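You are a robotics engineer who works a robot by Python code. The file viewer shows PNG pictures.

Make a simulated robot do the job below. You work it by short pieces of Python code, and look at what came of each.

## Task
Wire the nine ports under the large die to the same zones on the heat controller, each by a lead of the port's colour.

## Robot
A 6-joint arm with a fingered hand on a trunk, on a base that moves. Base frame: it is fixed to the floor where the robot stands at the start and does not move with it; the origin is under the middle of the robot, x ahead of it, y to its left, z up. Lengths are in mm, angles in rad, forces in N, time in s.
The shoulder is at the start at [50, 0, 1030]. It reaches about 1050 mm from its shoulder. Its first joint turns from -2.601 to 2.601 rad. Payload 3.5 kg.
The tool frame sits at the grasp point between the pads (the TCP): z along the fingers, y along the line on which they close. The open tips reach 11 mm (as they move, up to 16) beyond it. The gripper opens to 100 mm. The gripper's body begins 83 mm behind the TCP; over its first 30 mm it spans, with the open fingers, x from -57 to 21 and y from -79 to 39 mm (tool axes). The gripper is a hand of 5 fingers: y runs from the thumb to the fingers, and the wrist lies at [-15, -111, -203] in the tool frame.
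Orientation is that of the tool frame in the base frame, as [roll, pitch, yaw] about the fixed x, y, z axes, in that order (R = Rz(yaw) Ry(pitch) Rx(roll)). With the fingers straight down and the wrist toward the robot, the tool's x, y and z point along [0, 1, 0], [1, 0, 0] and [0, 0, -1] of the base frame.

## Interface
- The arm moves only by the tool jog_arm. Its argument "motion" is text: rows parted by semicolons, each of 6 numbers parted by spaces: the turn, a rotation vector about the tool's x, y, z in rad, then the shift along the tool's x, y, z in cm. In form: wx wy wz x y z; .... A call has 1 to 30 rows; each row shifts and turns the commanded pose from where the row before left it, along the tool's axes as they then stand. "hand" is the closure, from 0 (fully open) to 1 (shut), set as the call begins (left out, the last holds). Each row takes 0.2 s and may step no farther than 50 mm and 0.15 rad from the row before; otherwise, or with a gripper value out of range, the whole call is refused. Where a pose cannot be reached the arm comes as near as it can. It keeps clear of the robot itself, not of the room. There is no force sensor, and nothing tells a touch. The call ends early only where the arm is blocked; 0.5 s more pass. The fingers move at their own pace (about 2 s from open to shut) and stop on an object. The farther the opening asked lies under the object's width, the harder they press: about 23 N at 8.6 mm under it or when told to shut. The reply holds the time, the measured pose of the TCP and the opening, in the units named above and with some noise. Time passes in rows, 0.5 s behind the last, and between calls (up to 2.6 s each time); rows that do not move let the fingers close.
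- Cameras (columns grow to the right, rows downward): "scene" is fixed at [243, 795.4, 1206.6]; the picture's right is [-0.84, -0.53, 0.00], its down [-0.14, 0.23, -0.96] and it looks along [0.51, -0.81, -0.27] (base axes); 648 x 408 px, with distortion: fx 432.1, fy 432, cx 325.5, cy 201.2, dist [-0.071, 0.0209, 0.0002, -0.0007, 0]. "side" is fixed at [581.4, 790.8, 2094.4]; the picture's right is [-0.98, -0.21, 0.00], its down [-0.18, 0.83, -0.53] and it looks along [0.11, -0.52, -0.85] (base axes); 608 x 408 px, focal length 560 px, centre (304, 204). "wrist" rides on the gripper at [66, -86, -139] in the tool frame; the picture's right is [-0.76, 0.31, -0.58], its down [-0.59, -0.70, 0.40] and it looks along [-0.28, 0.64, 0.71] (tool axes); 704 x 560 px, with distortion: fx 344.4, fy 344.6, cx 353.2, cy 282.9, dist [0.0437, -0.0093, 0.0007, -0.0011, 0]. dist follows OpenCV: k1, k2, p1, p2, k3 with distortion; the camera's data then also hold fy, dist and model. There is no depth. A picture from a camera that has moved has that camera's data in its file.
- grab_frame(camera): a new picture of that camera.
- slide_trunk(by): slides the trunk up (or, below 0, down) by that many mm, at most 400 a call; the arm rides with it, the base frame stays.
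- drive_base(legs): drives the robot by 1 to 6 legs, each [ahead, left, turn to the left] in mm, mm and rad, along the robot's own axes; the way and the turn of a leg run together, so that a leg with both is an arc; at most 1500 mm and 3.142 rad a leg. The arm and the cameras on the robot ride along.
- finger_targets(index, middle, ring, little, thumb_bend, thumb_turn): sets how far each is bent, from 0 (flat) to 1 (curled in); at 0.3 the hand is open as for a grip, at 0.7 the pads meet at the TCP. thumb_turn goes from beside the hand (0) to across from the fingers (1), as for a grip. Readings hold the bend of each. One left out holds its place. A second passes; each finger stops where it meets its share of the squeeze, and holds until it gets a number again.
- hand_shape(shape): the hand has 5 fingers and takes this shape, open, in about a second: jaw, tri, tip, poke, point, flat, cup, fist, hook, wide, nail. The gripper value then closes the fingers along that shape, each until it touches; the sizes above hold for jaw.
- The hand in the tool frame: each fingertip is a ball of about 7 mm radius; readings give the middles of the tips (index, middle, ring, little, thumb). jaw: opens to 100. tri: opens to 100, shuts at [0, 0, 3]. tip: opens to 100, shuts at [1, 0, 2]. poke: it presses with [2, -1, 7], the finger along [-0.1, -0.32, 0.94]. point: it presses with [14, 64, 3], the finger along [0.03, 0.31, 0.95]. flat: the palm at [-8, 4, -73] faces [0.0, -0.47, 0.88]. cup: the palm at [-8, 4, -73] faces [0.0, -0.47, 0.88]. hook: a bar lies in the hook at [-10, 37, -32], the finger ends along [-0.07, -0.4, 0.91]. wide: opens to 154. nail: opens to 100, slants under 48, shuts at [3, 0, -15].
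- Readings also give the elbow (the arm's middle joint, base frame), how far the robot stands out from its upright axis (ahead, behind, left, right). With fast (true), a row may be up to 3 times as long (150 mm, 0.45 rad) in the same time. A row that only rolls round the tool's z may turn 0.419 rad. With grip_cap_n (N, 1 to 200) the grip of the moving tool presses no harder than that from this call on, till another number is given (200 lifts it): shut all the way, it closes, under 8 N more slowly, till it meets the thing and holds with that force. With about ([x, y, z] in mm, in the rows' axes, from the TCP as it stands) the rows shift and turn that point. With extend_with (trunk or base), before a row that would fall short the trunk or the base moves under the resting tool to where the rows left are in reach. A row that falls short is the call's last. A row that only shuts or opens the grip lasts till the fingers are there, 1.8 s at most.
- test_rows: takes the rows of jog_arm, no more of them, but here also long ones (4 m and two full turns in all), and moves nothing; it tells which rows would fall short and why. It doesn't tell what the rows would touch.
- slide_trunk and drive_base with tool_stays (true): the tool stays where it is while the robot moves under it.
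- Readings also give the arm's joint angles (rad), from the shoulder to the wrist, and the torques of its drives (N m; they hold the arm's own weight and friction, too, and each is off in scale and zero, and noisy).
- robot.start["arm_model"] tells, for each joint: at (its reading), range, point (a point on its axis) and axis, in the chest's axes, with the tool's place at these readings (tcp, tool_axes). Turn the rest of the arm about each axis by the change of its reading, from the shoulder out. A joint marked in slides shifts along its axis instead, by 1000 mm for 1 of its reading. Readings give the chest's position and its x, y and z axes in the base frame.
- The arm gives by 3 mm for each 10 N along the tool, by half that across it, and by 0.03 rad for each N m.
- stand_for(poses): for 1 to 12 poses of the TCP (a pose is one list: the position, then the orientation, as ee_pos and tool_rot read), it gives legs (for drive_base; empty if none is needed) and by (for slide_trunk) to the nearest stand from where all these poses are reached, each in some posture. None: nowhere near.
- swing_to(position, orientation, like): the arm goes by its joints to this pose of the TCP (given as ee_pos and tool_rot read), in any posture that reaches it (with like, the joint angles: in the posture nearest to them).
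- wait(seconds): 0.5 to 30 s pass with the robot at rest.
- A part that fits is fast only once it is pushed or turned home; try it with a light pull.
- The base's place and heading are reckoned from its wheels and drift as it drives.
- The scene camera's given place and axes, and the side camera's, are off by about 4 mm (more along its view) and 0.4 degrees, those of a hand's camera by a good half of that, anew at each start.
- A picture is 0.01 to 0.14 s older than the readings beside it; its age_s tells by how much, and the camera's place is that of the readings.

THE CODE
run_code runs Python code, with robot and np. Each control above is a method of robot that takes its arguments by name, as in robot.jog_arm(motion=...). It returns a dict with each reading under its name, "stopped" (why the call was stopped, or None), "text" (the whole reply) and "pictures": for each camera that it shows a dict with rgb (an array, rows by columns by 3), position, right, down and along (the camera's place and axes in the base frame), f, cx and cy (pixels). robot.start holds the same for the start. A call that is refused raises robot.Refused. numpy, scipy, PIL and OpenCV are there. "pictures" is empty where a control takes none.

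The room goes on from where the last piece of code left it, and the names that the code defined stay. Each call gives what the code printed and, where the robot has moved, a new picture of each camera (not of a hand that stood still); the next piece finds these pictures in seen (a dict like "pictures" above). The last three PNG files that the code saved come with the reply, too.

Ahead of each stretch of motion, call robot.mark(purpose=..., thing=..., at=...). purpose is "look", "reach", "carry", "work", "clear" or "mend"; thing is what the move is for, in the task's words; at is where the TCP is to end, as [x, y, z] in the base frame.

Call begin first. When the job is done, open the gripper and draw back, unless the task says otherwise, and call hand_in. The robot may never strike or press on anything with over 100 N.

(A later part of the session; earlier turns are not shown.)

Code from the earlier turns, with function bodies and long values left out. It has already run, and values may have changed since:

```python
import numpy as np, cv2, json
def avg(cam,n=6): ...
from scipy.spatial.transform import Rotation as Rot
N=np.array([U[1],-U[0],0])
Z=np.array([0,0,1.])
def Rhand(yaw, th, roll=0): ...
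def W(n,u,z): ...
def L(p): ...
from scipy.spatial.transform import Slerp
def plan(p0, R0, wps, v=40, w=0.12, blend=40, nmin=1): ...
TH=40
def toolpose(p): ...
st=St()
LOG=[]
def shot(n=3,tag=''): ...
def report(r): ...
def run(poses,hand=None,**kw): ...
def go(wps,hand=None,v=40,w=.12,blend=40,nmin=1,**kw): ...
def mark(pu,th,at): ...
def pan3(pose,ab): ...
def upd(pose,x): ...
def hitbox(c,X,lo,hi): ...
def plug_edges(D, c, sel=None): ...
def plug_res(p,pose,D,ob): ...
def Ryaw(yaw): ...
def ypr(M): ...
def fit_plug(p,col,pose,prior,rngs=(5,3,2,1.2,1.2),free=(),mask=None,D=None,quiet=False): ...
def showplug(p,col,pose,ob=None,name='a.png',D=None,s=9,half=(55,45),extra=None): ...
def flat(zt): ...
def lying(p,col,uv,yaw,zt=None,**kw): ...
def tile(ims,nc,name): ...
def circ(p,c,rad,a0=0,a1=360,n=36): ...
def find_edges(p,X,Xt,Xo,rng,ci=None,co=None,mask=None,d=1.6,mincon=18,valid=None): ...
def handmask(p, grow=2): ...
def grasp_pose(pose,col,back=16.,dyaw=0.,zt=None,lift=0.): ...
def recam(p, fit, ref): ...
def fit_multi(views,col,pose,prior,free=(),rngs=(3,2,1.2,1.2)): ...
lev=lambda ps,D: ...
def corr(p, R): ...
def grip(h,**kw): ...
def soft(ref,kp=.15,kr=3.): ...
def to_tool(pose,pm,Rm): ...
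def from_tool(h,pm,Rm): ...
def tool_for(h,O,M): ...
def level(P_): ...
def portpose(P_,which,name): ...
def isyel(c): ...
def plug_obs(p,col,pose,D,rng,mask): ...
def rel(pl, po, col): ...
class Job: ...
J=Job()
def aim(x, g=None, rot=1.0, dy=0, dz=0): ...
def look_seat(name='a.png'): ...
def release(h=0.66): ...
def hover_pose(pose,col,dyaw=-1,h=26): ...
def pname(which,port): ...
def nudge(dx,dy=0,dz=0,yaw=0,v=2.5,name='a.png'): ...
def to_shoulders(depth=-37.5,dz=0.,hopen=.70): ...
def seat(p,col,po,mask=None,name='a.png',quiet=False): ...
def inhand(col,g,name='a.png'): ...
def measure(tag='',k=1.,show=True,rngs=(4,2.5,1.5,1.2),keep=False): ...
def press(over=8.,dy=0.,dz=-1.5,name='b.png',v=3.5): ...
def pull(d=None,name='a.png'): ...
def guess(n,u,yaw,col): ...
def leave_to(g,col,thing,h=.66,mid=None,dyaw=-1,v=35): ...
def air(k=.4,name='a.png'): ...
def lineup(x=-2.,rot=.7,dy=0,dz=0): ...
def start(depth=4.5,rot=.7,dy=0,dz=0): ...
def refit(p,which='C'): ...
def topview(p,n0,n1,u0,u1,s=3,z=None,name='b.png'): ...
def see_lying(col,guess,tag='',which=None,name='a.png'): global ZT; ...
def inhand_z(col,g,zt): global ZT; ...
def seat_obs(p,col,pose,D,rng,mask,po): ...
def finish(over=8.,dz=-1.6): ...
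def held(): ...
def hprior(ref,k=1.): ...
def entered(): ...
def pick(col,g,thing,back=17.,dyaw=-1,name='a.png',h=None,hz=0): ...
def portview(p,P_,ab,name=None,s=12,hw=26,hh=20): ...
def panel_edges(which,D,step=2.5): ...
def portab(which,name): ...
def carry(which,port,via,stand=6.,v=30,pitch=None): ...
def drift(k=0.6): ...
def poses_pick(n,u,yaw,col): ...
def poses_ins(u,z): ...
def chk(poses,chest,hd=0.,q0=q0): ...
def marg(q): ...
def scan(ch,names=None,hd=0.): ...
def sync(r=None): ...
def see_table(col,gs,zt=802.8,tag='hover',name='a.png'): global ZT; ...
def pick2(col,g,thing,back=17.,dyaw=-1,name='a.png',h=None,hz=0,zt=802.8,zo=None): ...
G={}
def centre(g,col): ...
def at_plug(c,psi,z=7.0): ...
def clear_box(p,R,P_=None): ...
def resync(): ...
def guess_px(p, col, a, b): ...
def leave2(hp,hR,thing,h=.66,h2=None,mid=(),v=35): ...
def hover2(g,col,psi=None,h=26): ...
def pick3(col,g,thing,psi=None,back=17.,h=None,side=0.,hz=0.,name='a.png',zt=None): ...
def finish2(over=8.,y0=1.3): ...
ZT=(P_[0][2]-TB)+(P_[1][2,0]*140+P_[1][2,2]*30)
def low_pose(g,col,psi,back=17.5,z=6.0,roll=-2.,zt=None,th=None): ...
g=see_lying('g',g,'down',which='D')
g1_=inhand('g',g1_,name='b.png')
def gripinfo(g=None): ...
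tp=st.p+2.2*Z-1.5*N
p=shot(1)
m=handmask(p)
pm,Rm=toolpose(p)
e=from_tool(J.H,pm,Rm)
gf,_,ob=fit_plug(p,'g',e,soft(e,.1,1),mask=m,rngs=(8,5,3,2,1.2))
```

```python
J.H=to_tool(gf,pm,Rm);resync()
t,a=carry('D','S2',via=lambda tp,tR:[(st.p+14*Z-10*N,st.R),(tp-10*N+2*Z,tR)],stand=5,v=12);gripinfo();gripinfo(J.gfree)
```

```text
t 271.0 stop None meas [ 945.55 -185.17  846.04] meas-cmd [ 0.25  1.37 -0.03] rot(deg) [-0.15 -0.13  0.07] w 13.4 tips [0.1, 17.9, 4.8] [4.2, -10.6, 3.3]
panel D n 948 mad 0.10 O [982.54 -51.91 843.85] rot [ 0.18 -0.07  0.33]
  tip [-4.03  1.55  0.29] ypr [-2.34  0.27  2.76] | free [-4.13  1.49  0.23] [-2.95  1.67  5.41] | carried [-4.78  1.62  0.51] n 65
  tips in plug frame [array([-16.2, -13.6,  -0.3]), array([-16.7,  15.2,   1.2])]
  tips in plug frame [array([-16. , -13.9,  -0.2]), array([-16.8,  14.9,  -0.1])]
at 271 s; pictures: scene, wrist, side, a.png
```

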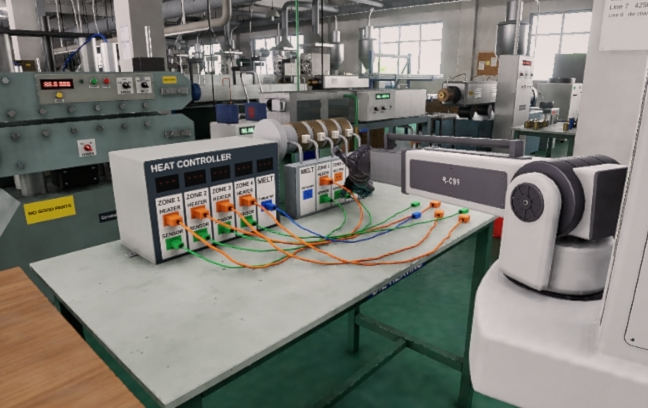

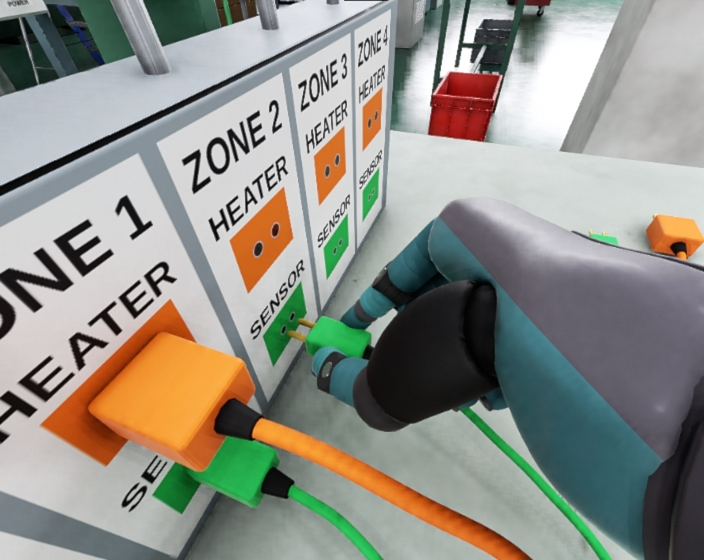

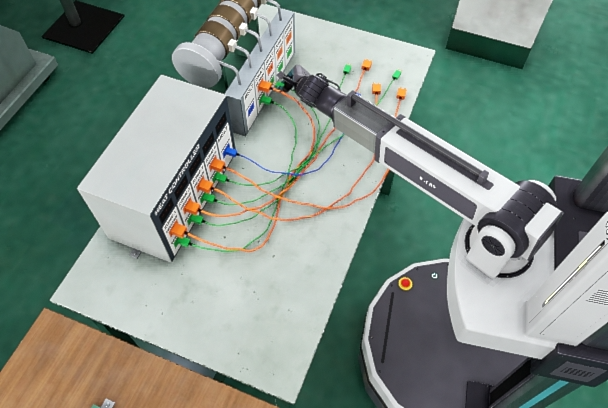

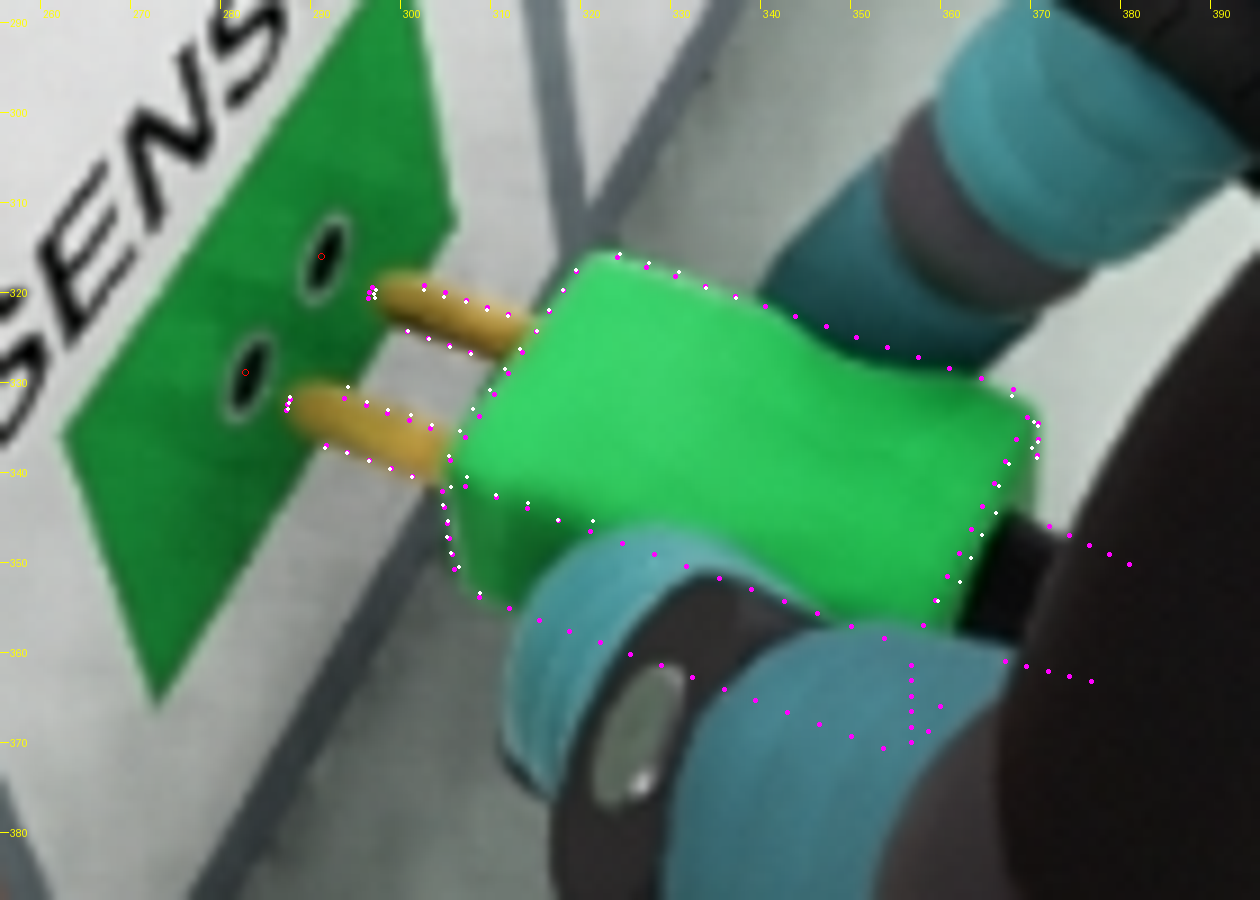

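```python
gm=(J.g[0]*.5+J.gfree[0]*.5,Slerp([0,1],Rot.from_matrix([J.g[1],J.gfree[1]]))(.5).as_matrix());J.g=gm;J.H=to_tool(gm,*toolpose(J.img))
t,a=lineup(-1.6,rot=.8,dy=.3);gripinfo(J.gfree)
```

```text
t 271.6 stop None meas [ 946.03 -187.76  845.43] meas-cmd [-1.55  1.13  0.31] rot(deg) [-0.13 -0.04  0.16] w 13.4 tips [0.1, 17.9, 4.8] [5.1, -10.3, 3.5]
panel D n 948 mad 0.09 O [980.92 -51.96 844.4 ] rot [ 0.1  -0.19  0.28]
  tip [-1.75  0.65  0.78] ypr [ 0.8  -1.8   2.45] | free [-1.74  0.69  0.91] [ 0.96 -2.74  3.85] | carried [-1.67  0.16 -0.44] n 69
  tips in plug frame [array([-16.4, -13.6,   0.7]), array([-15.5,  15.1,   0.4])]
at 272 s; pictures: scene, wrist, side, a.png
```

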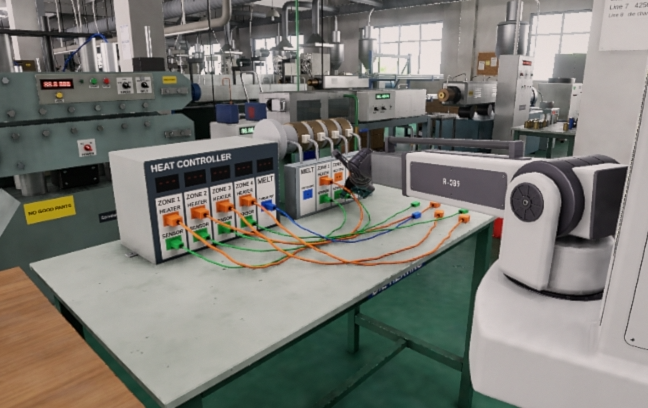

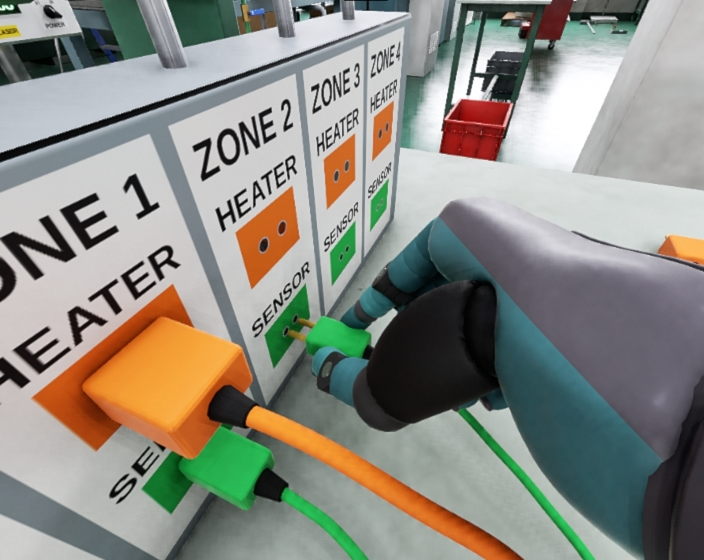

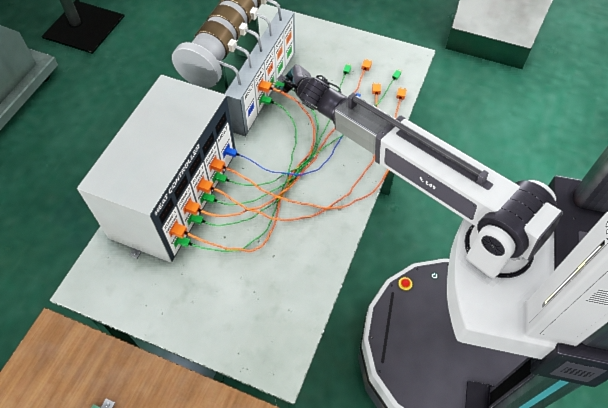

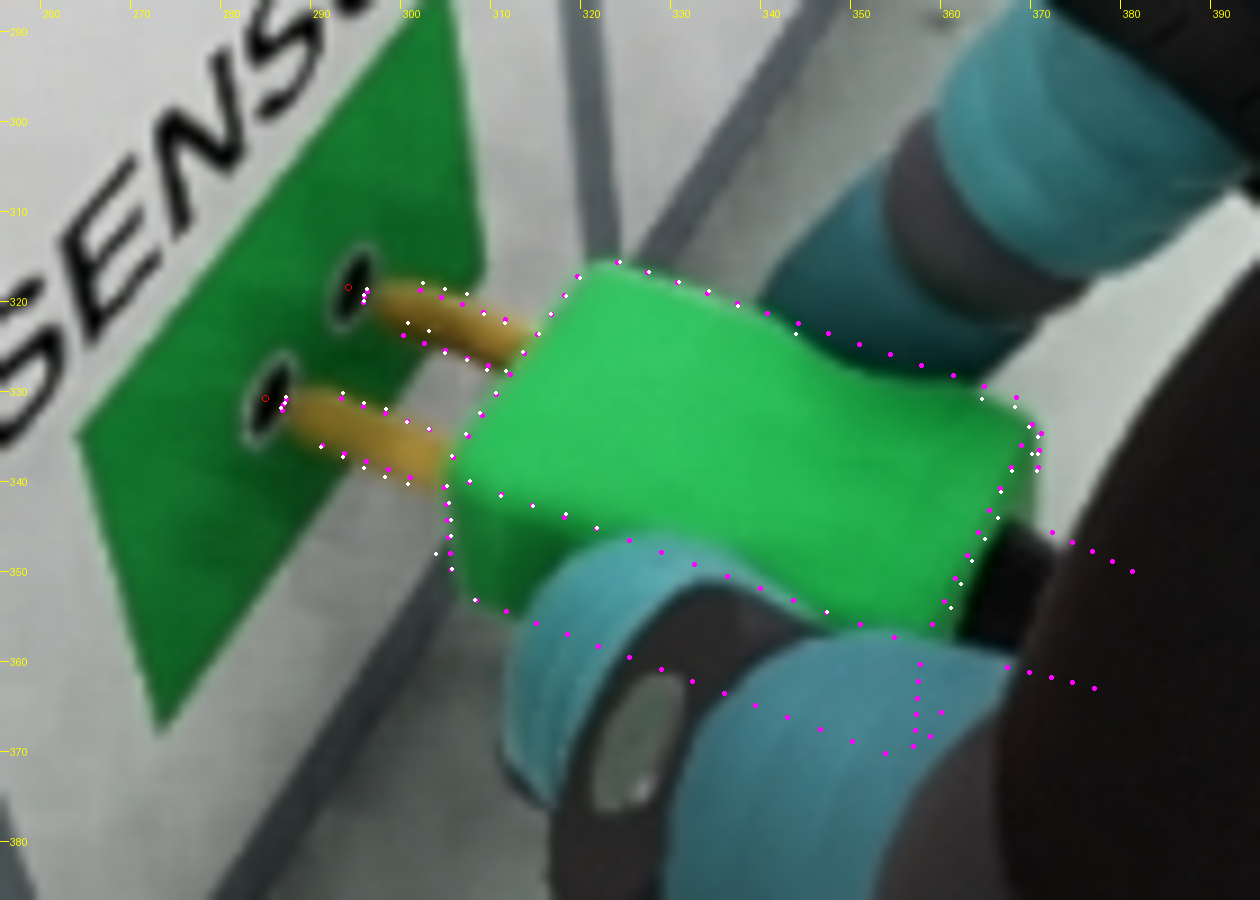

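```python
J.H=to_tool(J.g,*toolpose(J.img))
t,a=start(5,rot=.6,dy=.8,dz=.1);print(entered());gripinfo(J.gfree)
```

```text
t 272.9 stop None meas [ 953.53 -187.68  844.66] meas-cmd [-0.85  0.71 -0.33] rot(deg) [-0.18 -0.01  0.22] w 13.0 tips [-0.4, 17.1, 4.5] [4.3, -9.8, 3.2]
[-0.23, 26.35, -1.13, -2.49, -0.66, 0.41, -0.09]
panel D n 900 mad 0.09 O [983.44 -51.68 843.25] rot [ 0.22 -0.01  0.31]
  tip [2.72 0.51 1.68] ypr [ 0.07 -2.53  0.8 ] | free [2.75 0.84 2.25] [ 0.98 -4.32  0.45] | carried [3.1  0.14 0.91] n 59
True
  tips in plug frame [array([-16.9, -13.3,   0.2]), array([-15.8,  14. ,   0.8])]
at 273 s; pictures: scene, wrist, side, a.png
```

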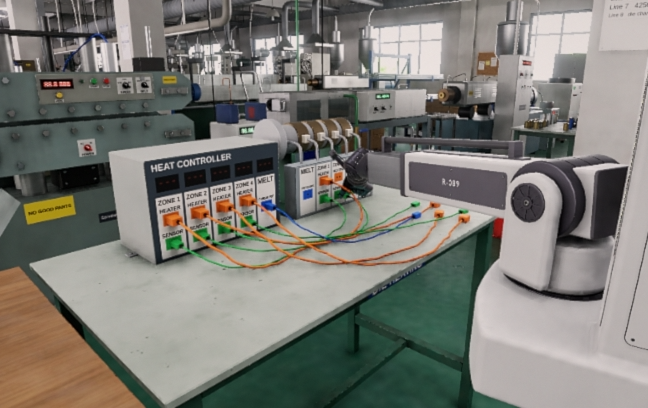

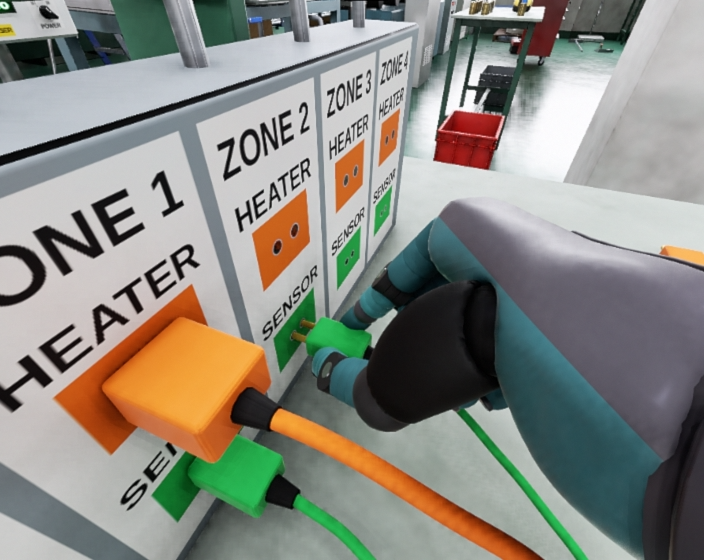

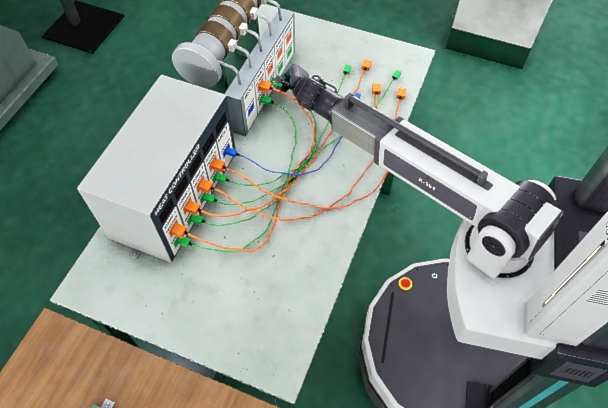

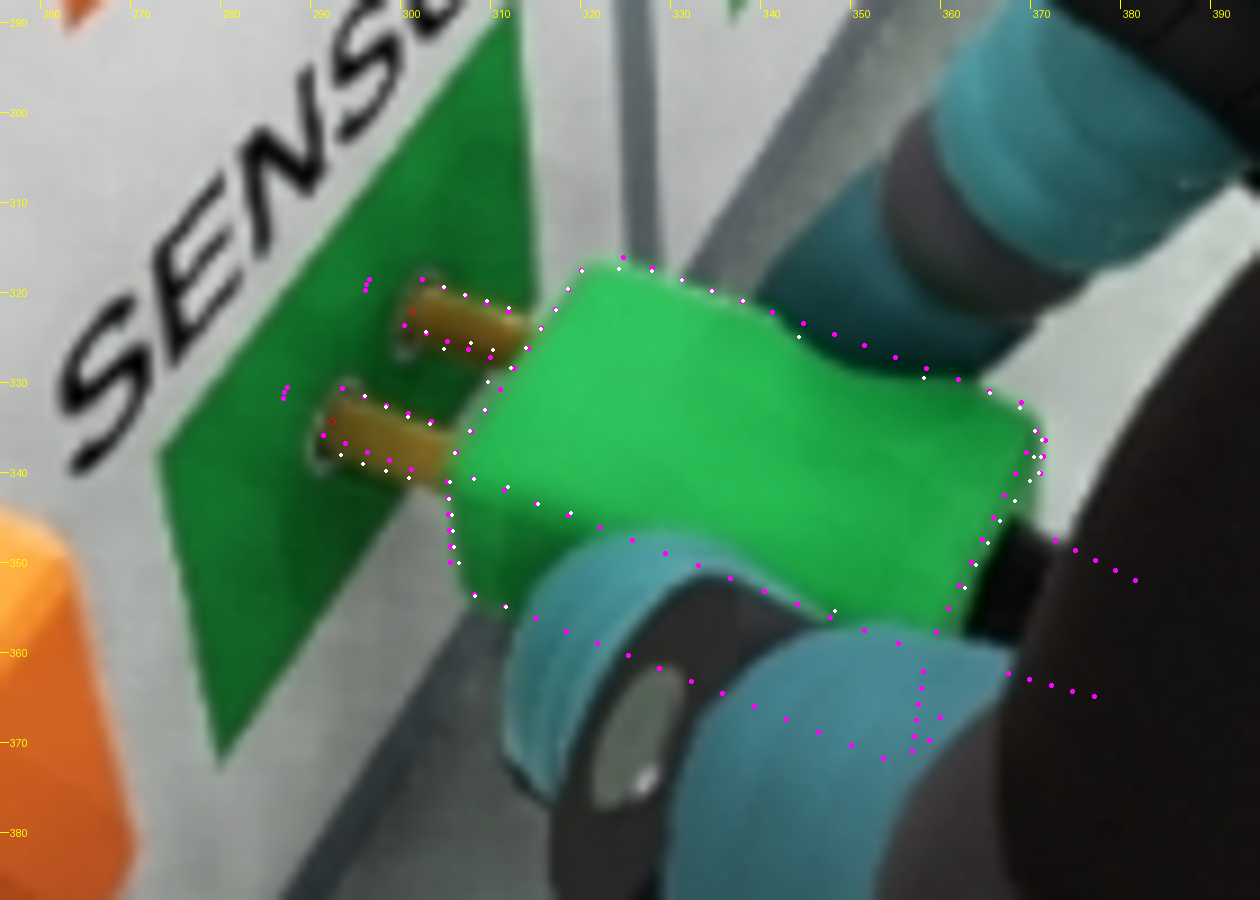

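```python
gap=press(8.,dy=1.5,dz=-.8)
if gap<0.4: pull(float(np.clip((st.r['joint torques'][3]+8)/2.5,6,10.5)))
```

```text
t 274.8 stop None meas [ 965.75 -186.66  846.8 ] meas-cmd [-6.8   0.12  2.61] rot(deg) [-0.16  0.01 -0.09] w 13.6 tips [0.5, 17.8, 3.6] [2.0, -8.3, 2.7]
  seat gap -0.27 yz [-0.06  0.03] ypr [-0.11 -1.15  0.68] score 25
  hand depth -17.20 torques [-4.4, 28.97, -1.76, 15.09, 0.1, 2.25, 0.12]
t 276.0 stop None meas [ 964.78 -186.11  845.48] meas-cmd [1.46 1.48 0.51] rot(deg) [-0.26 -0.24  0.34] w 13.4 tips [-0.6, 20.1, 4.4] [3.0, -8.8, 1.5]
  seat gap -0.20 yz [-0.03  0.03] ypr [-0.26 -1.56  0.18] score 33
  hand depth -18.91 torques [-0.36, 23.59, -1.5, -9.55, -0.38, -0.16, -0.33]
at 276 s; pictures: scene, wrist, side, b.png, a.png
```

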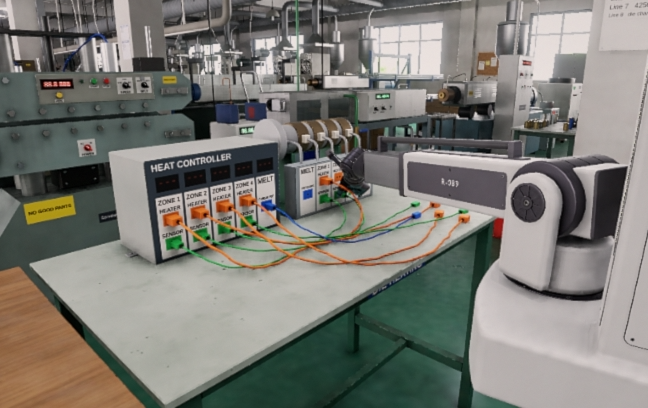

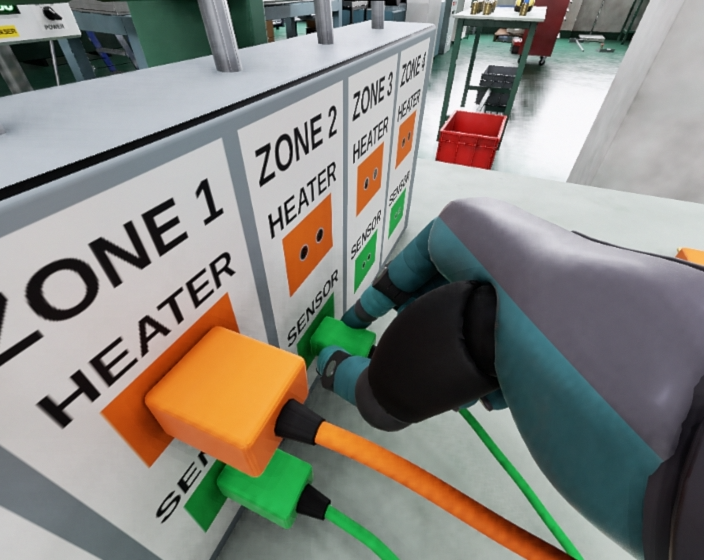

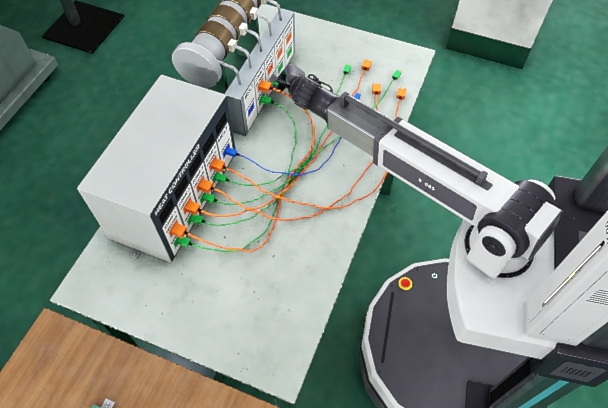

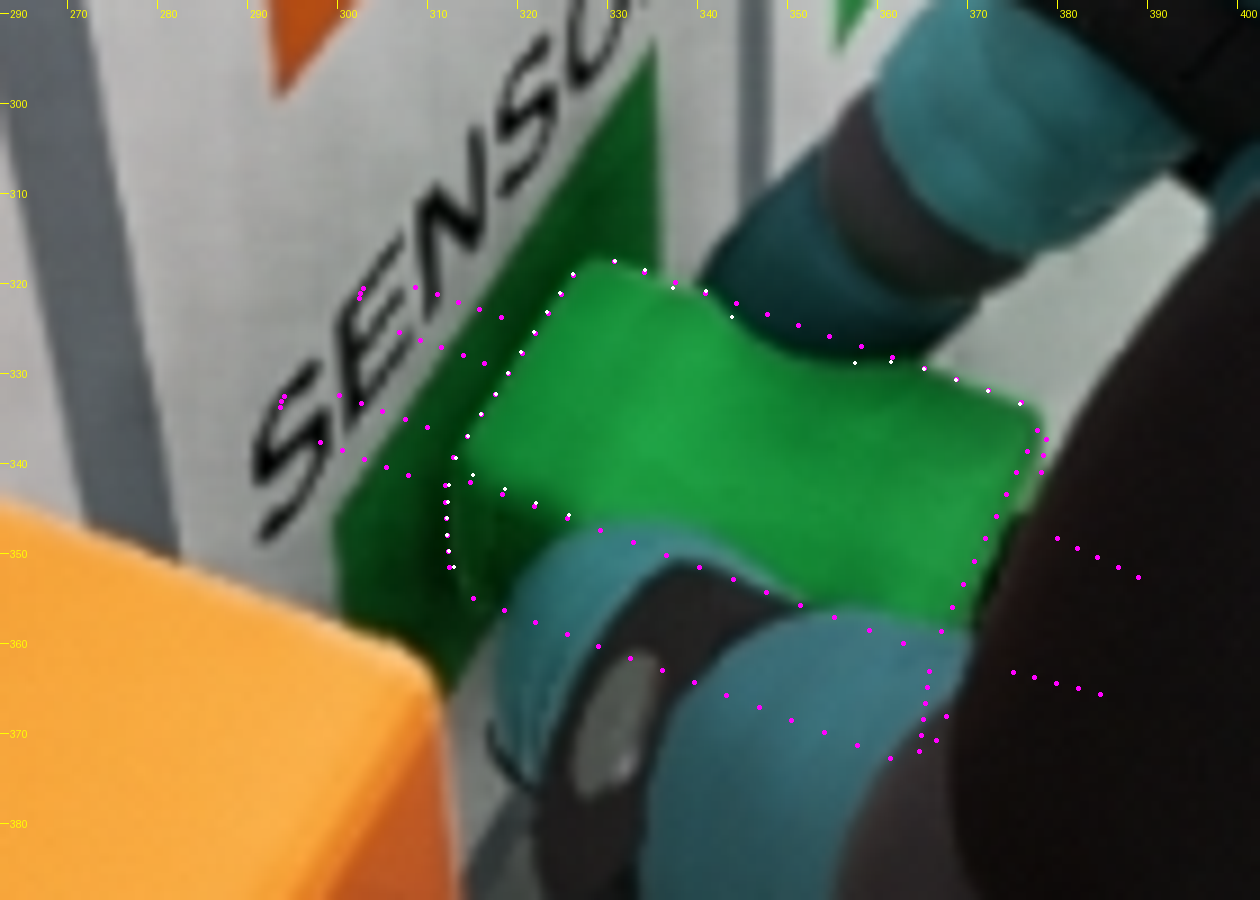

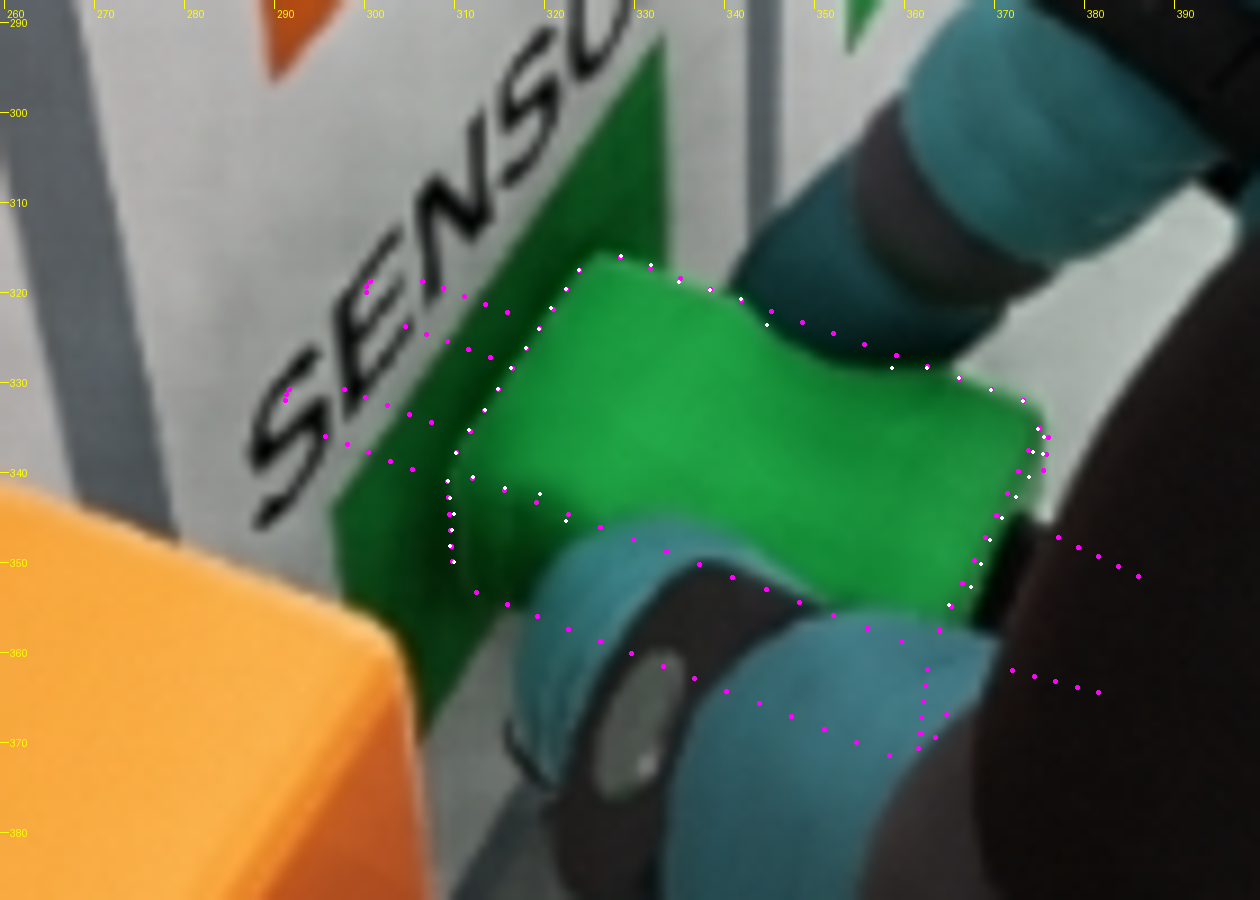

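```python
ps=avg('side');topview(ps,540,1000,-480,140,s=2,z=802.8,name='b.png')
pk=[p for p in LOG if p['tag']=='down'][-1];ZT=802.6
for nm,n,u,y,c in [('g3',800,-366,-92,'g')]:
    gs=guess_px(pk,'g',(617,208),(648,206));print(L(gs[0]),ypr(gs[1]))
    G[nm],_,ob=fit_plug(pk,c,gs,flat(803.5),mask=handmask(pk),rngs=(6,4,3,2,1.2));showplug(pk,'g',G[nm],ob,name='a.png',half=(60,45))
# the failed grip, for comparison
for i,p in enumerate(LOG[-14:]): print(i-14,p['tag'],np.round(L(toolpose(p)[0]),1))
```

```text
[ 802.62 -380.9   808.25] [-65.11   0.     0.  ]
plug g n 78 mad 0.13 front [ 800.02 -383.45  809.15] ypr [-86.6  -0.   -0. ]
-14 hover [ 831.4 -310.   836.3]
-13 closed [ 829.  -316.9  811.8]
-12  [ 946.7 -187.9  846.1]
-11  [ 954.4 -191.6  848.4]
-10 slip [ 956.8 -190.3  848. ]
-9 down [ 947.3 -196.4  813.5]
-8 closed [ 948.2 -195.9  811.7]
-7 closed [ 948.2 -195.9  811.7]
-6  [ 947.  -196.5  810.6]
-5  [ 945.5 -185.2  846. ]
-4  [ 946.  -187.8  845.4]
-3  [ 953.5 -187.7  844.7]
-2 seat [ 965.7 -186.7  846.8]
-1 seat [ 964.8 -186.1  845.5]
at 276 s; pictures: b.png, a.png
```

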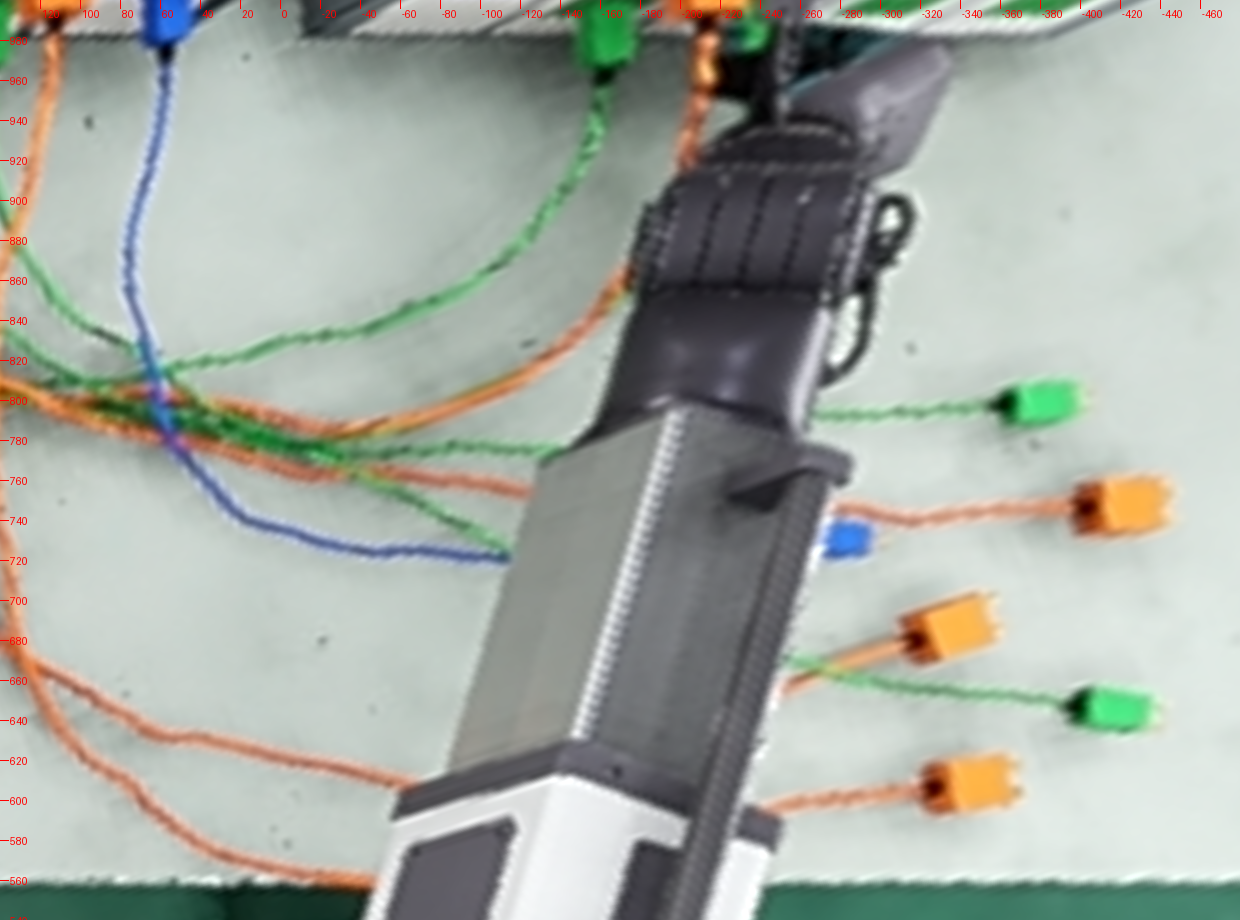

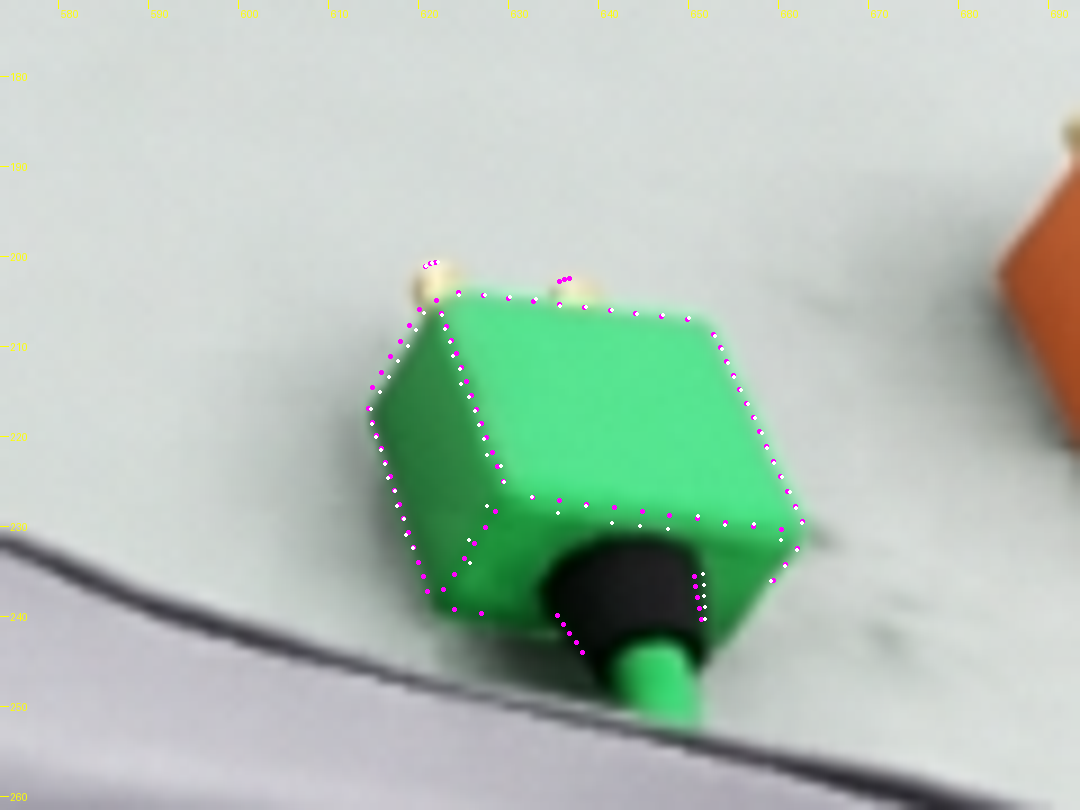

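```python
def leave3(hp,hR,thing,h=.66,mid=(),v=35,ret=(-25,-8,30)):
    release(h);mark('reach',thing,hp)
    a=st.p+W(*ret)
    go([(a,st.R)]+list(mid)+[(hp+22*Z-12*N,hR),(hp,hR)],v=v,w=.13,blend=25)
def offs():
    # mean of the two noisy pose readings
    return (st.pm+np.array(st.r['ee_pos']))/2
ZT=802.5
g=(G['g3'][0]+W(0,1.5,-1),G['g3'][1]);hp,hR=hover2(g,'g');print(clear_box(hp,hR))
leave3(hp,hR,'right plug of the zone 3 sensor lead',h=.68,mid=[(W(860,-280,890),Rhand(-35,TH))],ret=(-22,-12,26))
J.col='g';g=see_table('g',g,802.5);print(L(np.array(st.r['ee_pos'])),L(st.pm))
topview(J.img,700,900,-480,-240,s=4,z=ZT,name='b.png')
```

```text
{'cam': 78.5, 'wrist': 22.0, 'thumb': 115.3, 'base': 98.9, 'knuckle': 213.4}
t 277.7 stop None meas [ 962.34 -186.54  845.16] meas-cmd [-0.97  1.05  0.18] rot(deg) [-0.26 -0.09  0.18] w 30.9 tips [-0.2, 24.0, 4.6] [0.3, -24.1, 3.4]
t 281.9 stop None meas [ 799.   -354.36  839.62] meas-cmd [ 0.58 -0.05  1.04] rot(deg) [-0.32 -0.15  0.38] w 29.0 tips [0.1, 23.4, 4.8] [0.3, -24.1, 3.4]
plug g n 77 mad 0.18 front [ 801.6  -382.66  808.15] ypr [-86.93  -0.     0.  ]
  free fit vs flat [13.24 -0.37 -0.89] [ 1.15 -1.91  0.38]
[ 798.76 -352.15  840.  ] [ 799.   -354.36  839.62]
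at 282 s; pictures: scene, wrist, side, a.png, b.png
```

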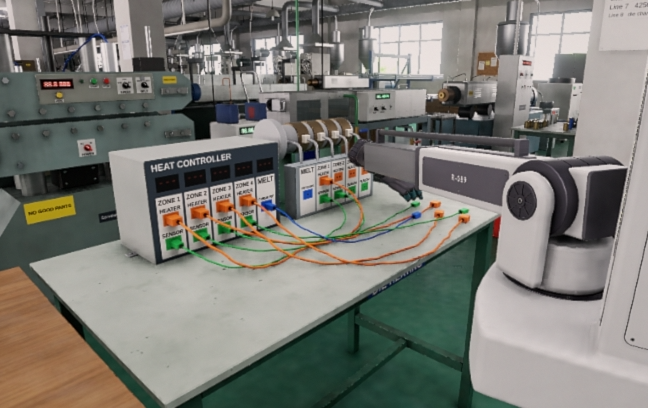

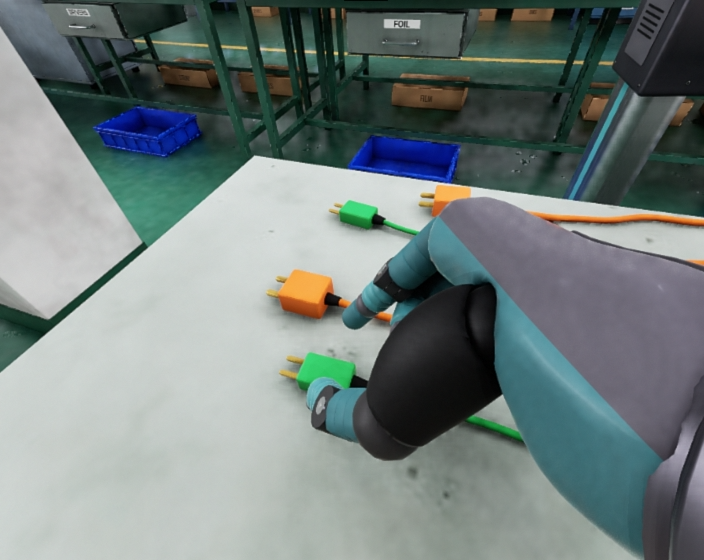

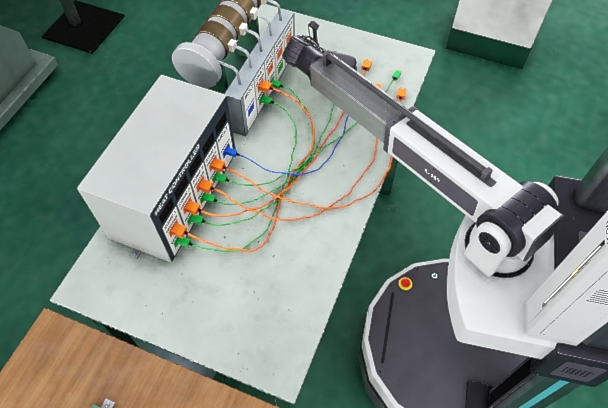

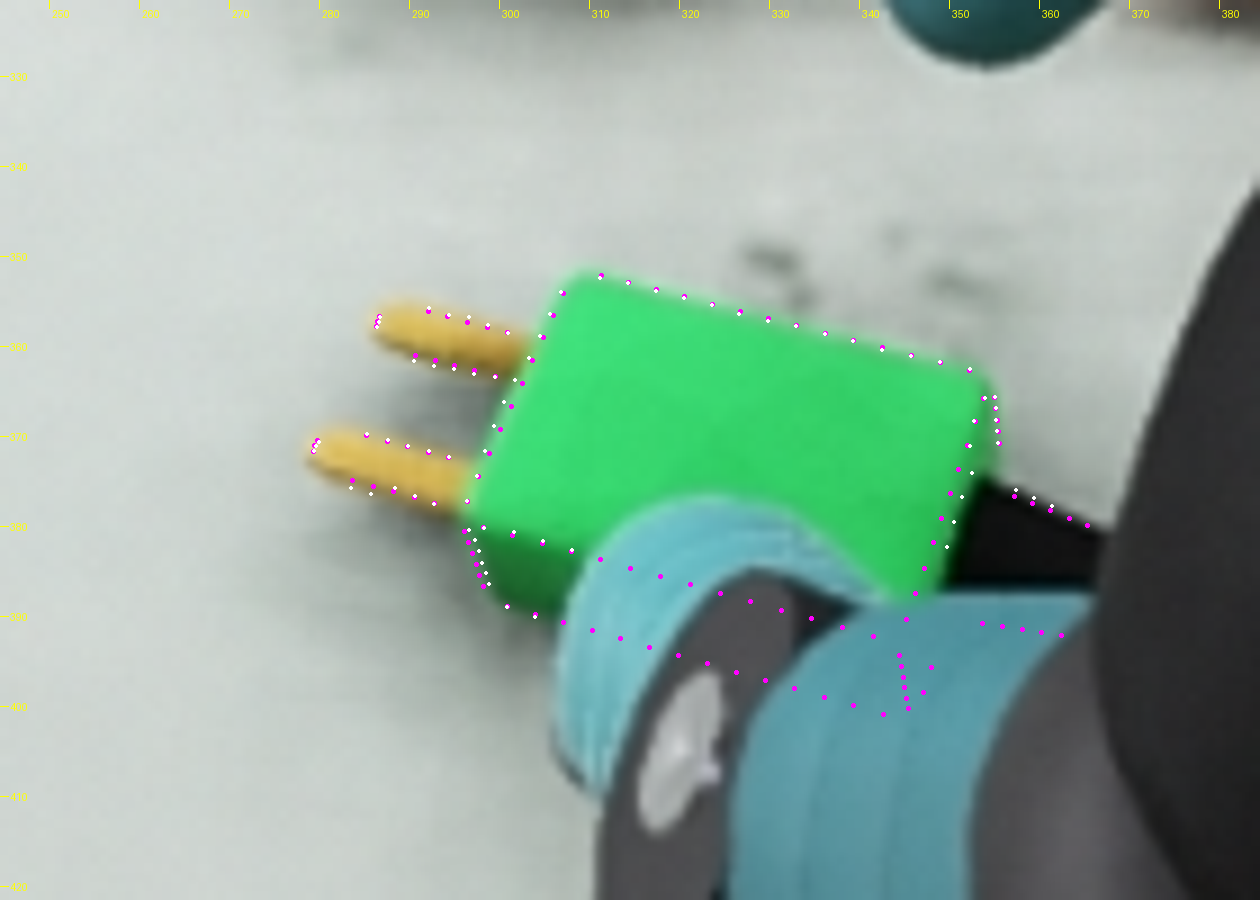

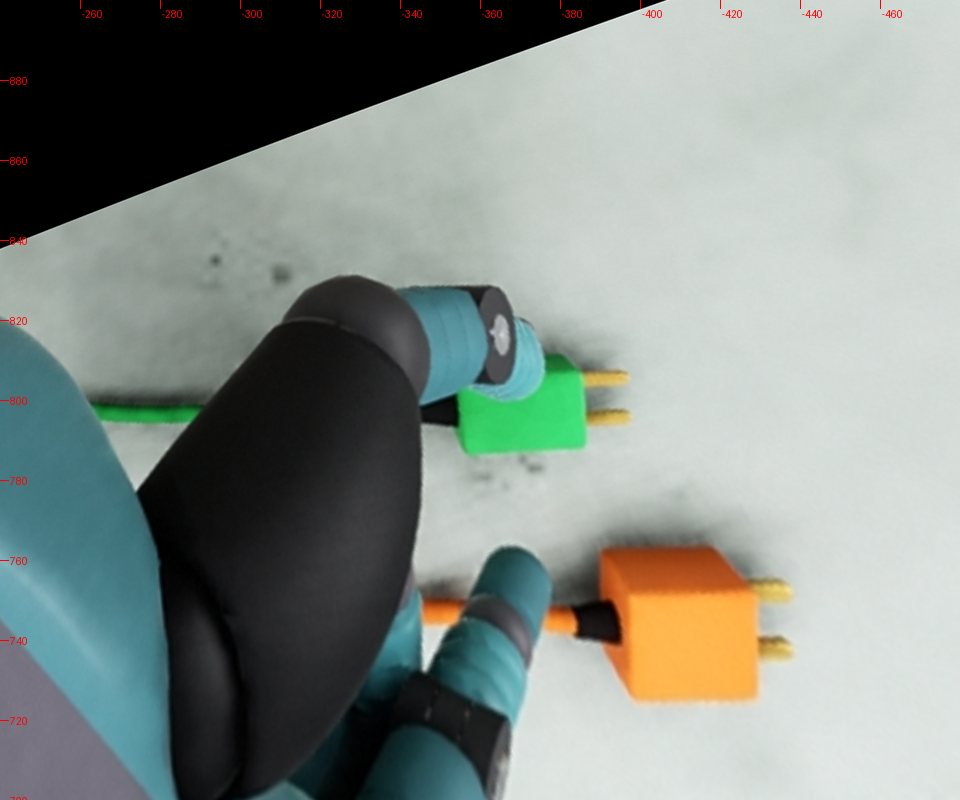

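```python
def pick4(col,g,thing,psi=None,back=17.5,h=None,side=0.,z=6.5,touch=2.2,roll=-1.5,zt=802.5,th=None,name='a.png',n=6):
    J.col=col;yw=ypr(g[1])[0];psi=yw-1 if psi is None else psi
    gp,gR=low_pose(g,col,psi,back=back,z=z,roll=roll,zt=zt,th=th);gp=gp+side*g[1][:,1];resync();print(clear_box(gp,gR))
    mark('reach',thing,gp)
    ps_=plan(st.p,st.R,[(gp+12*Z,gR),(gp-touch*Z,gR)],11,.12,8)+([(gp-touch*Z,gR),(gp-.2*Z,gR)] if touch else [])
    run(ps_,hand=h);print(st.r['joint torques'])
    r=robot.jog_arm(motion=';'.join(['0 0 0 0 0 0']*n),hand=1.0);report(r)
    g1_=see_table(col,g,zt,'closed',name);pm,Rm=toolpose(J.img)
    gf,_,_=fit_plug(J.img,col,g1_,soft(g1_,.1,1),mask=handmask(J.img),rngs=(2,1.5,1.2),quiet=True);J.gfree=gf
    J.H=to_tool(gf,pm,Rm);resync();gripinfo(g1_);gripinfo(gf);print('  centre in tool',J.H[0]-16*J.H[1][:,0],held());return g1_
g1_=pick4('g',g,'right plug of the zone 3 sensor lead',h=.70)
```

```text
{'cam': 72.1, 'wrist': 15.3, 'thumb': 112.4, 'base': 95.3, 'knuckle': 209.9}
t 283.6 stop None meas [ 800.76 -360.95  814.06] meas-cmd [0.13 1.84 3.34] rot(deg) [ 0.05 -0.13 -0.23] w 26.2 tips [0.1, 21.6, 3.4] [1.3, -23.8, 3.0]
[0.47, 25.34, -1.2, -6.33, -0.44, -0.72, -0.4]
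t 285.7 stop None meas [ 800.91 -361.03  812.09] meas-cmd [0.29 1.77 1.38] rot(deg) [ 0.27 -0.01 -0.34] w 18.0 tips [0.6, 14.8, 2.6] [1.8, -14.5, 2.7]
plug g n 72 mad 0.29 front [ 801.64 -382.17  808.15] ypr [-86.3  -0.    0. ]
  free fit vs flat [12.47  0.84  1.29] [ 0.53 -0.74  3.46]
  tips in plug frame [array([-19.5, -14.3,   2.7]), array([-17.5,  15. ,   2.6])]
  tips in plug frame [array([-19.2, -14.6,   2.8]), array([-17. ,  14.6,   0.9])]
  tip distance 29.3
  centre in tool [ 1.66 -0.12  5.41] True
at 286 s; pictures: scene, wrist, side, a.png
```

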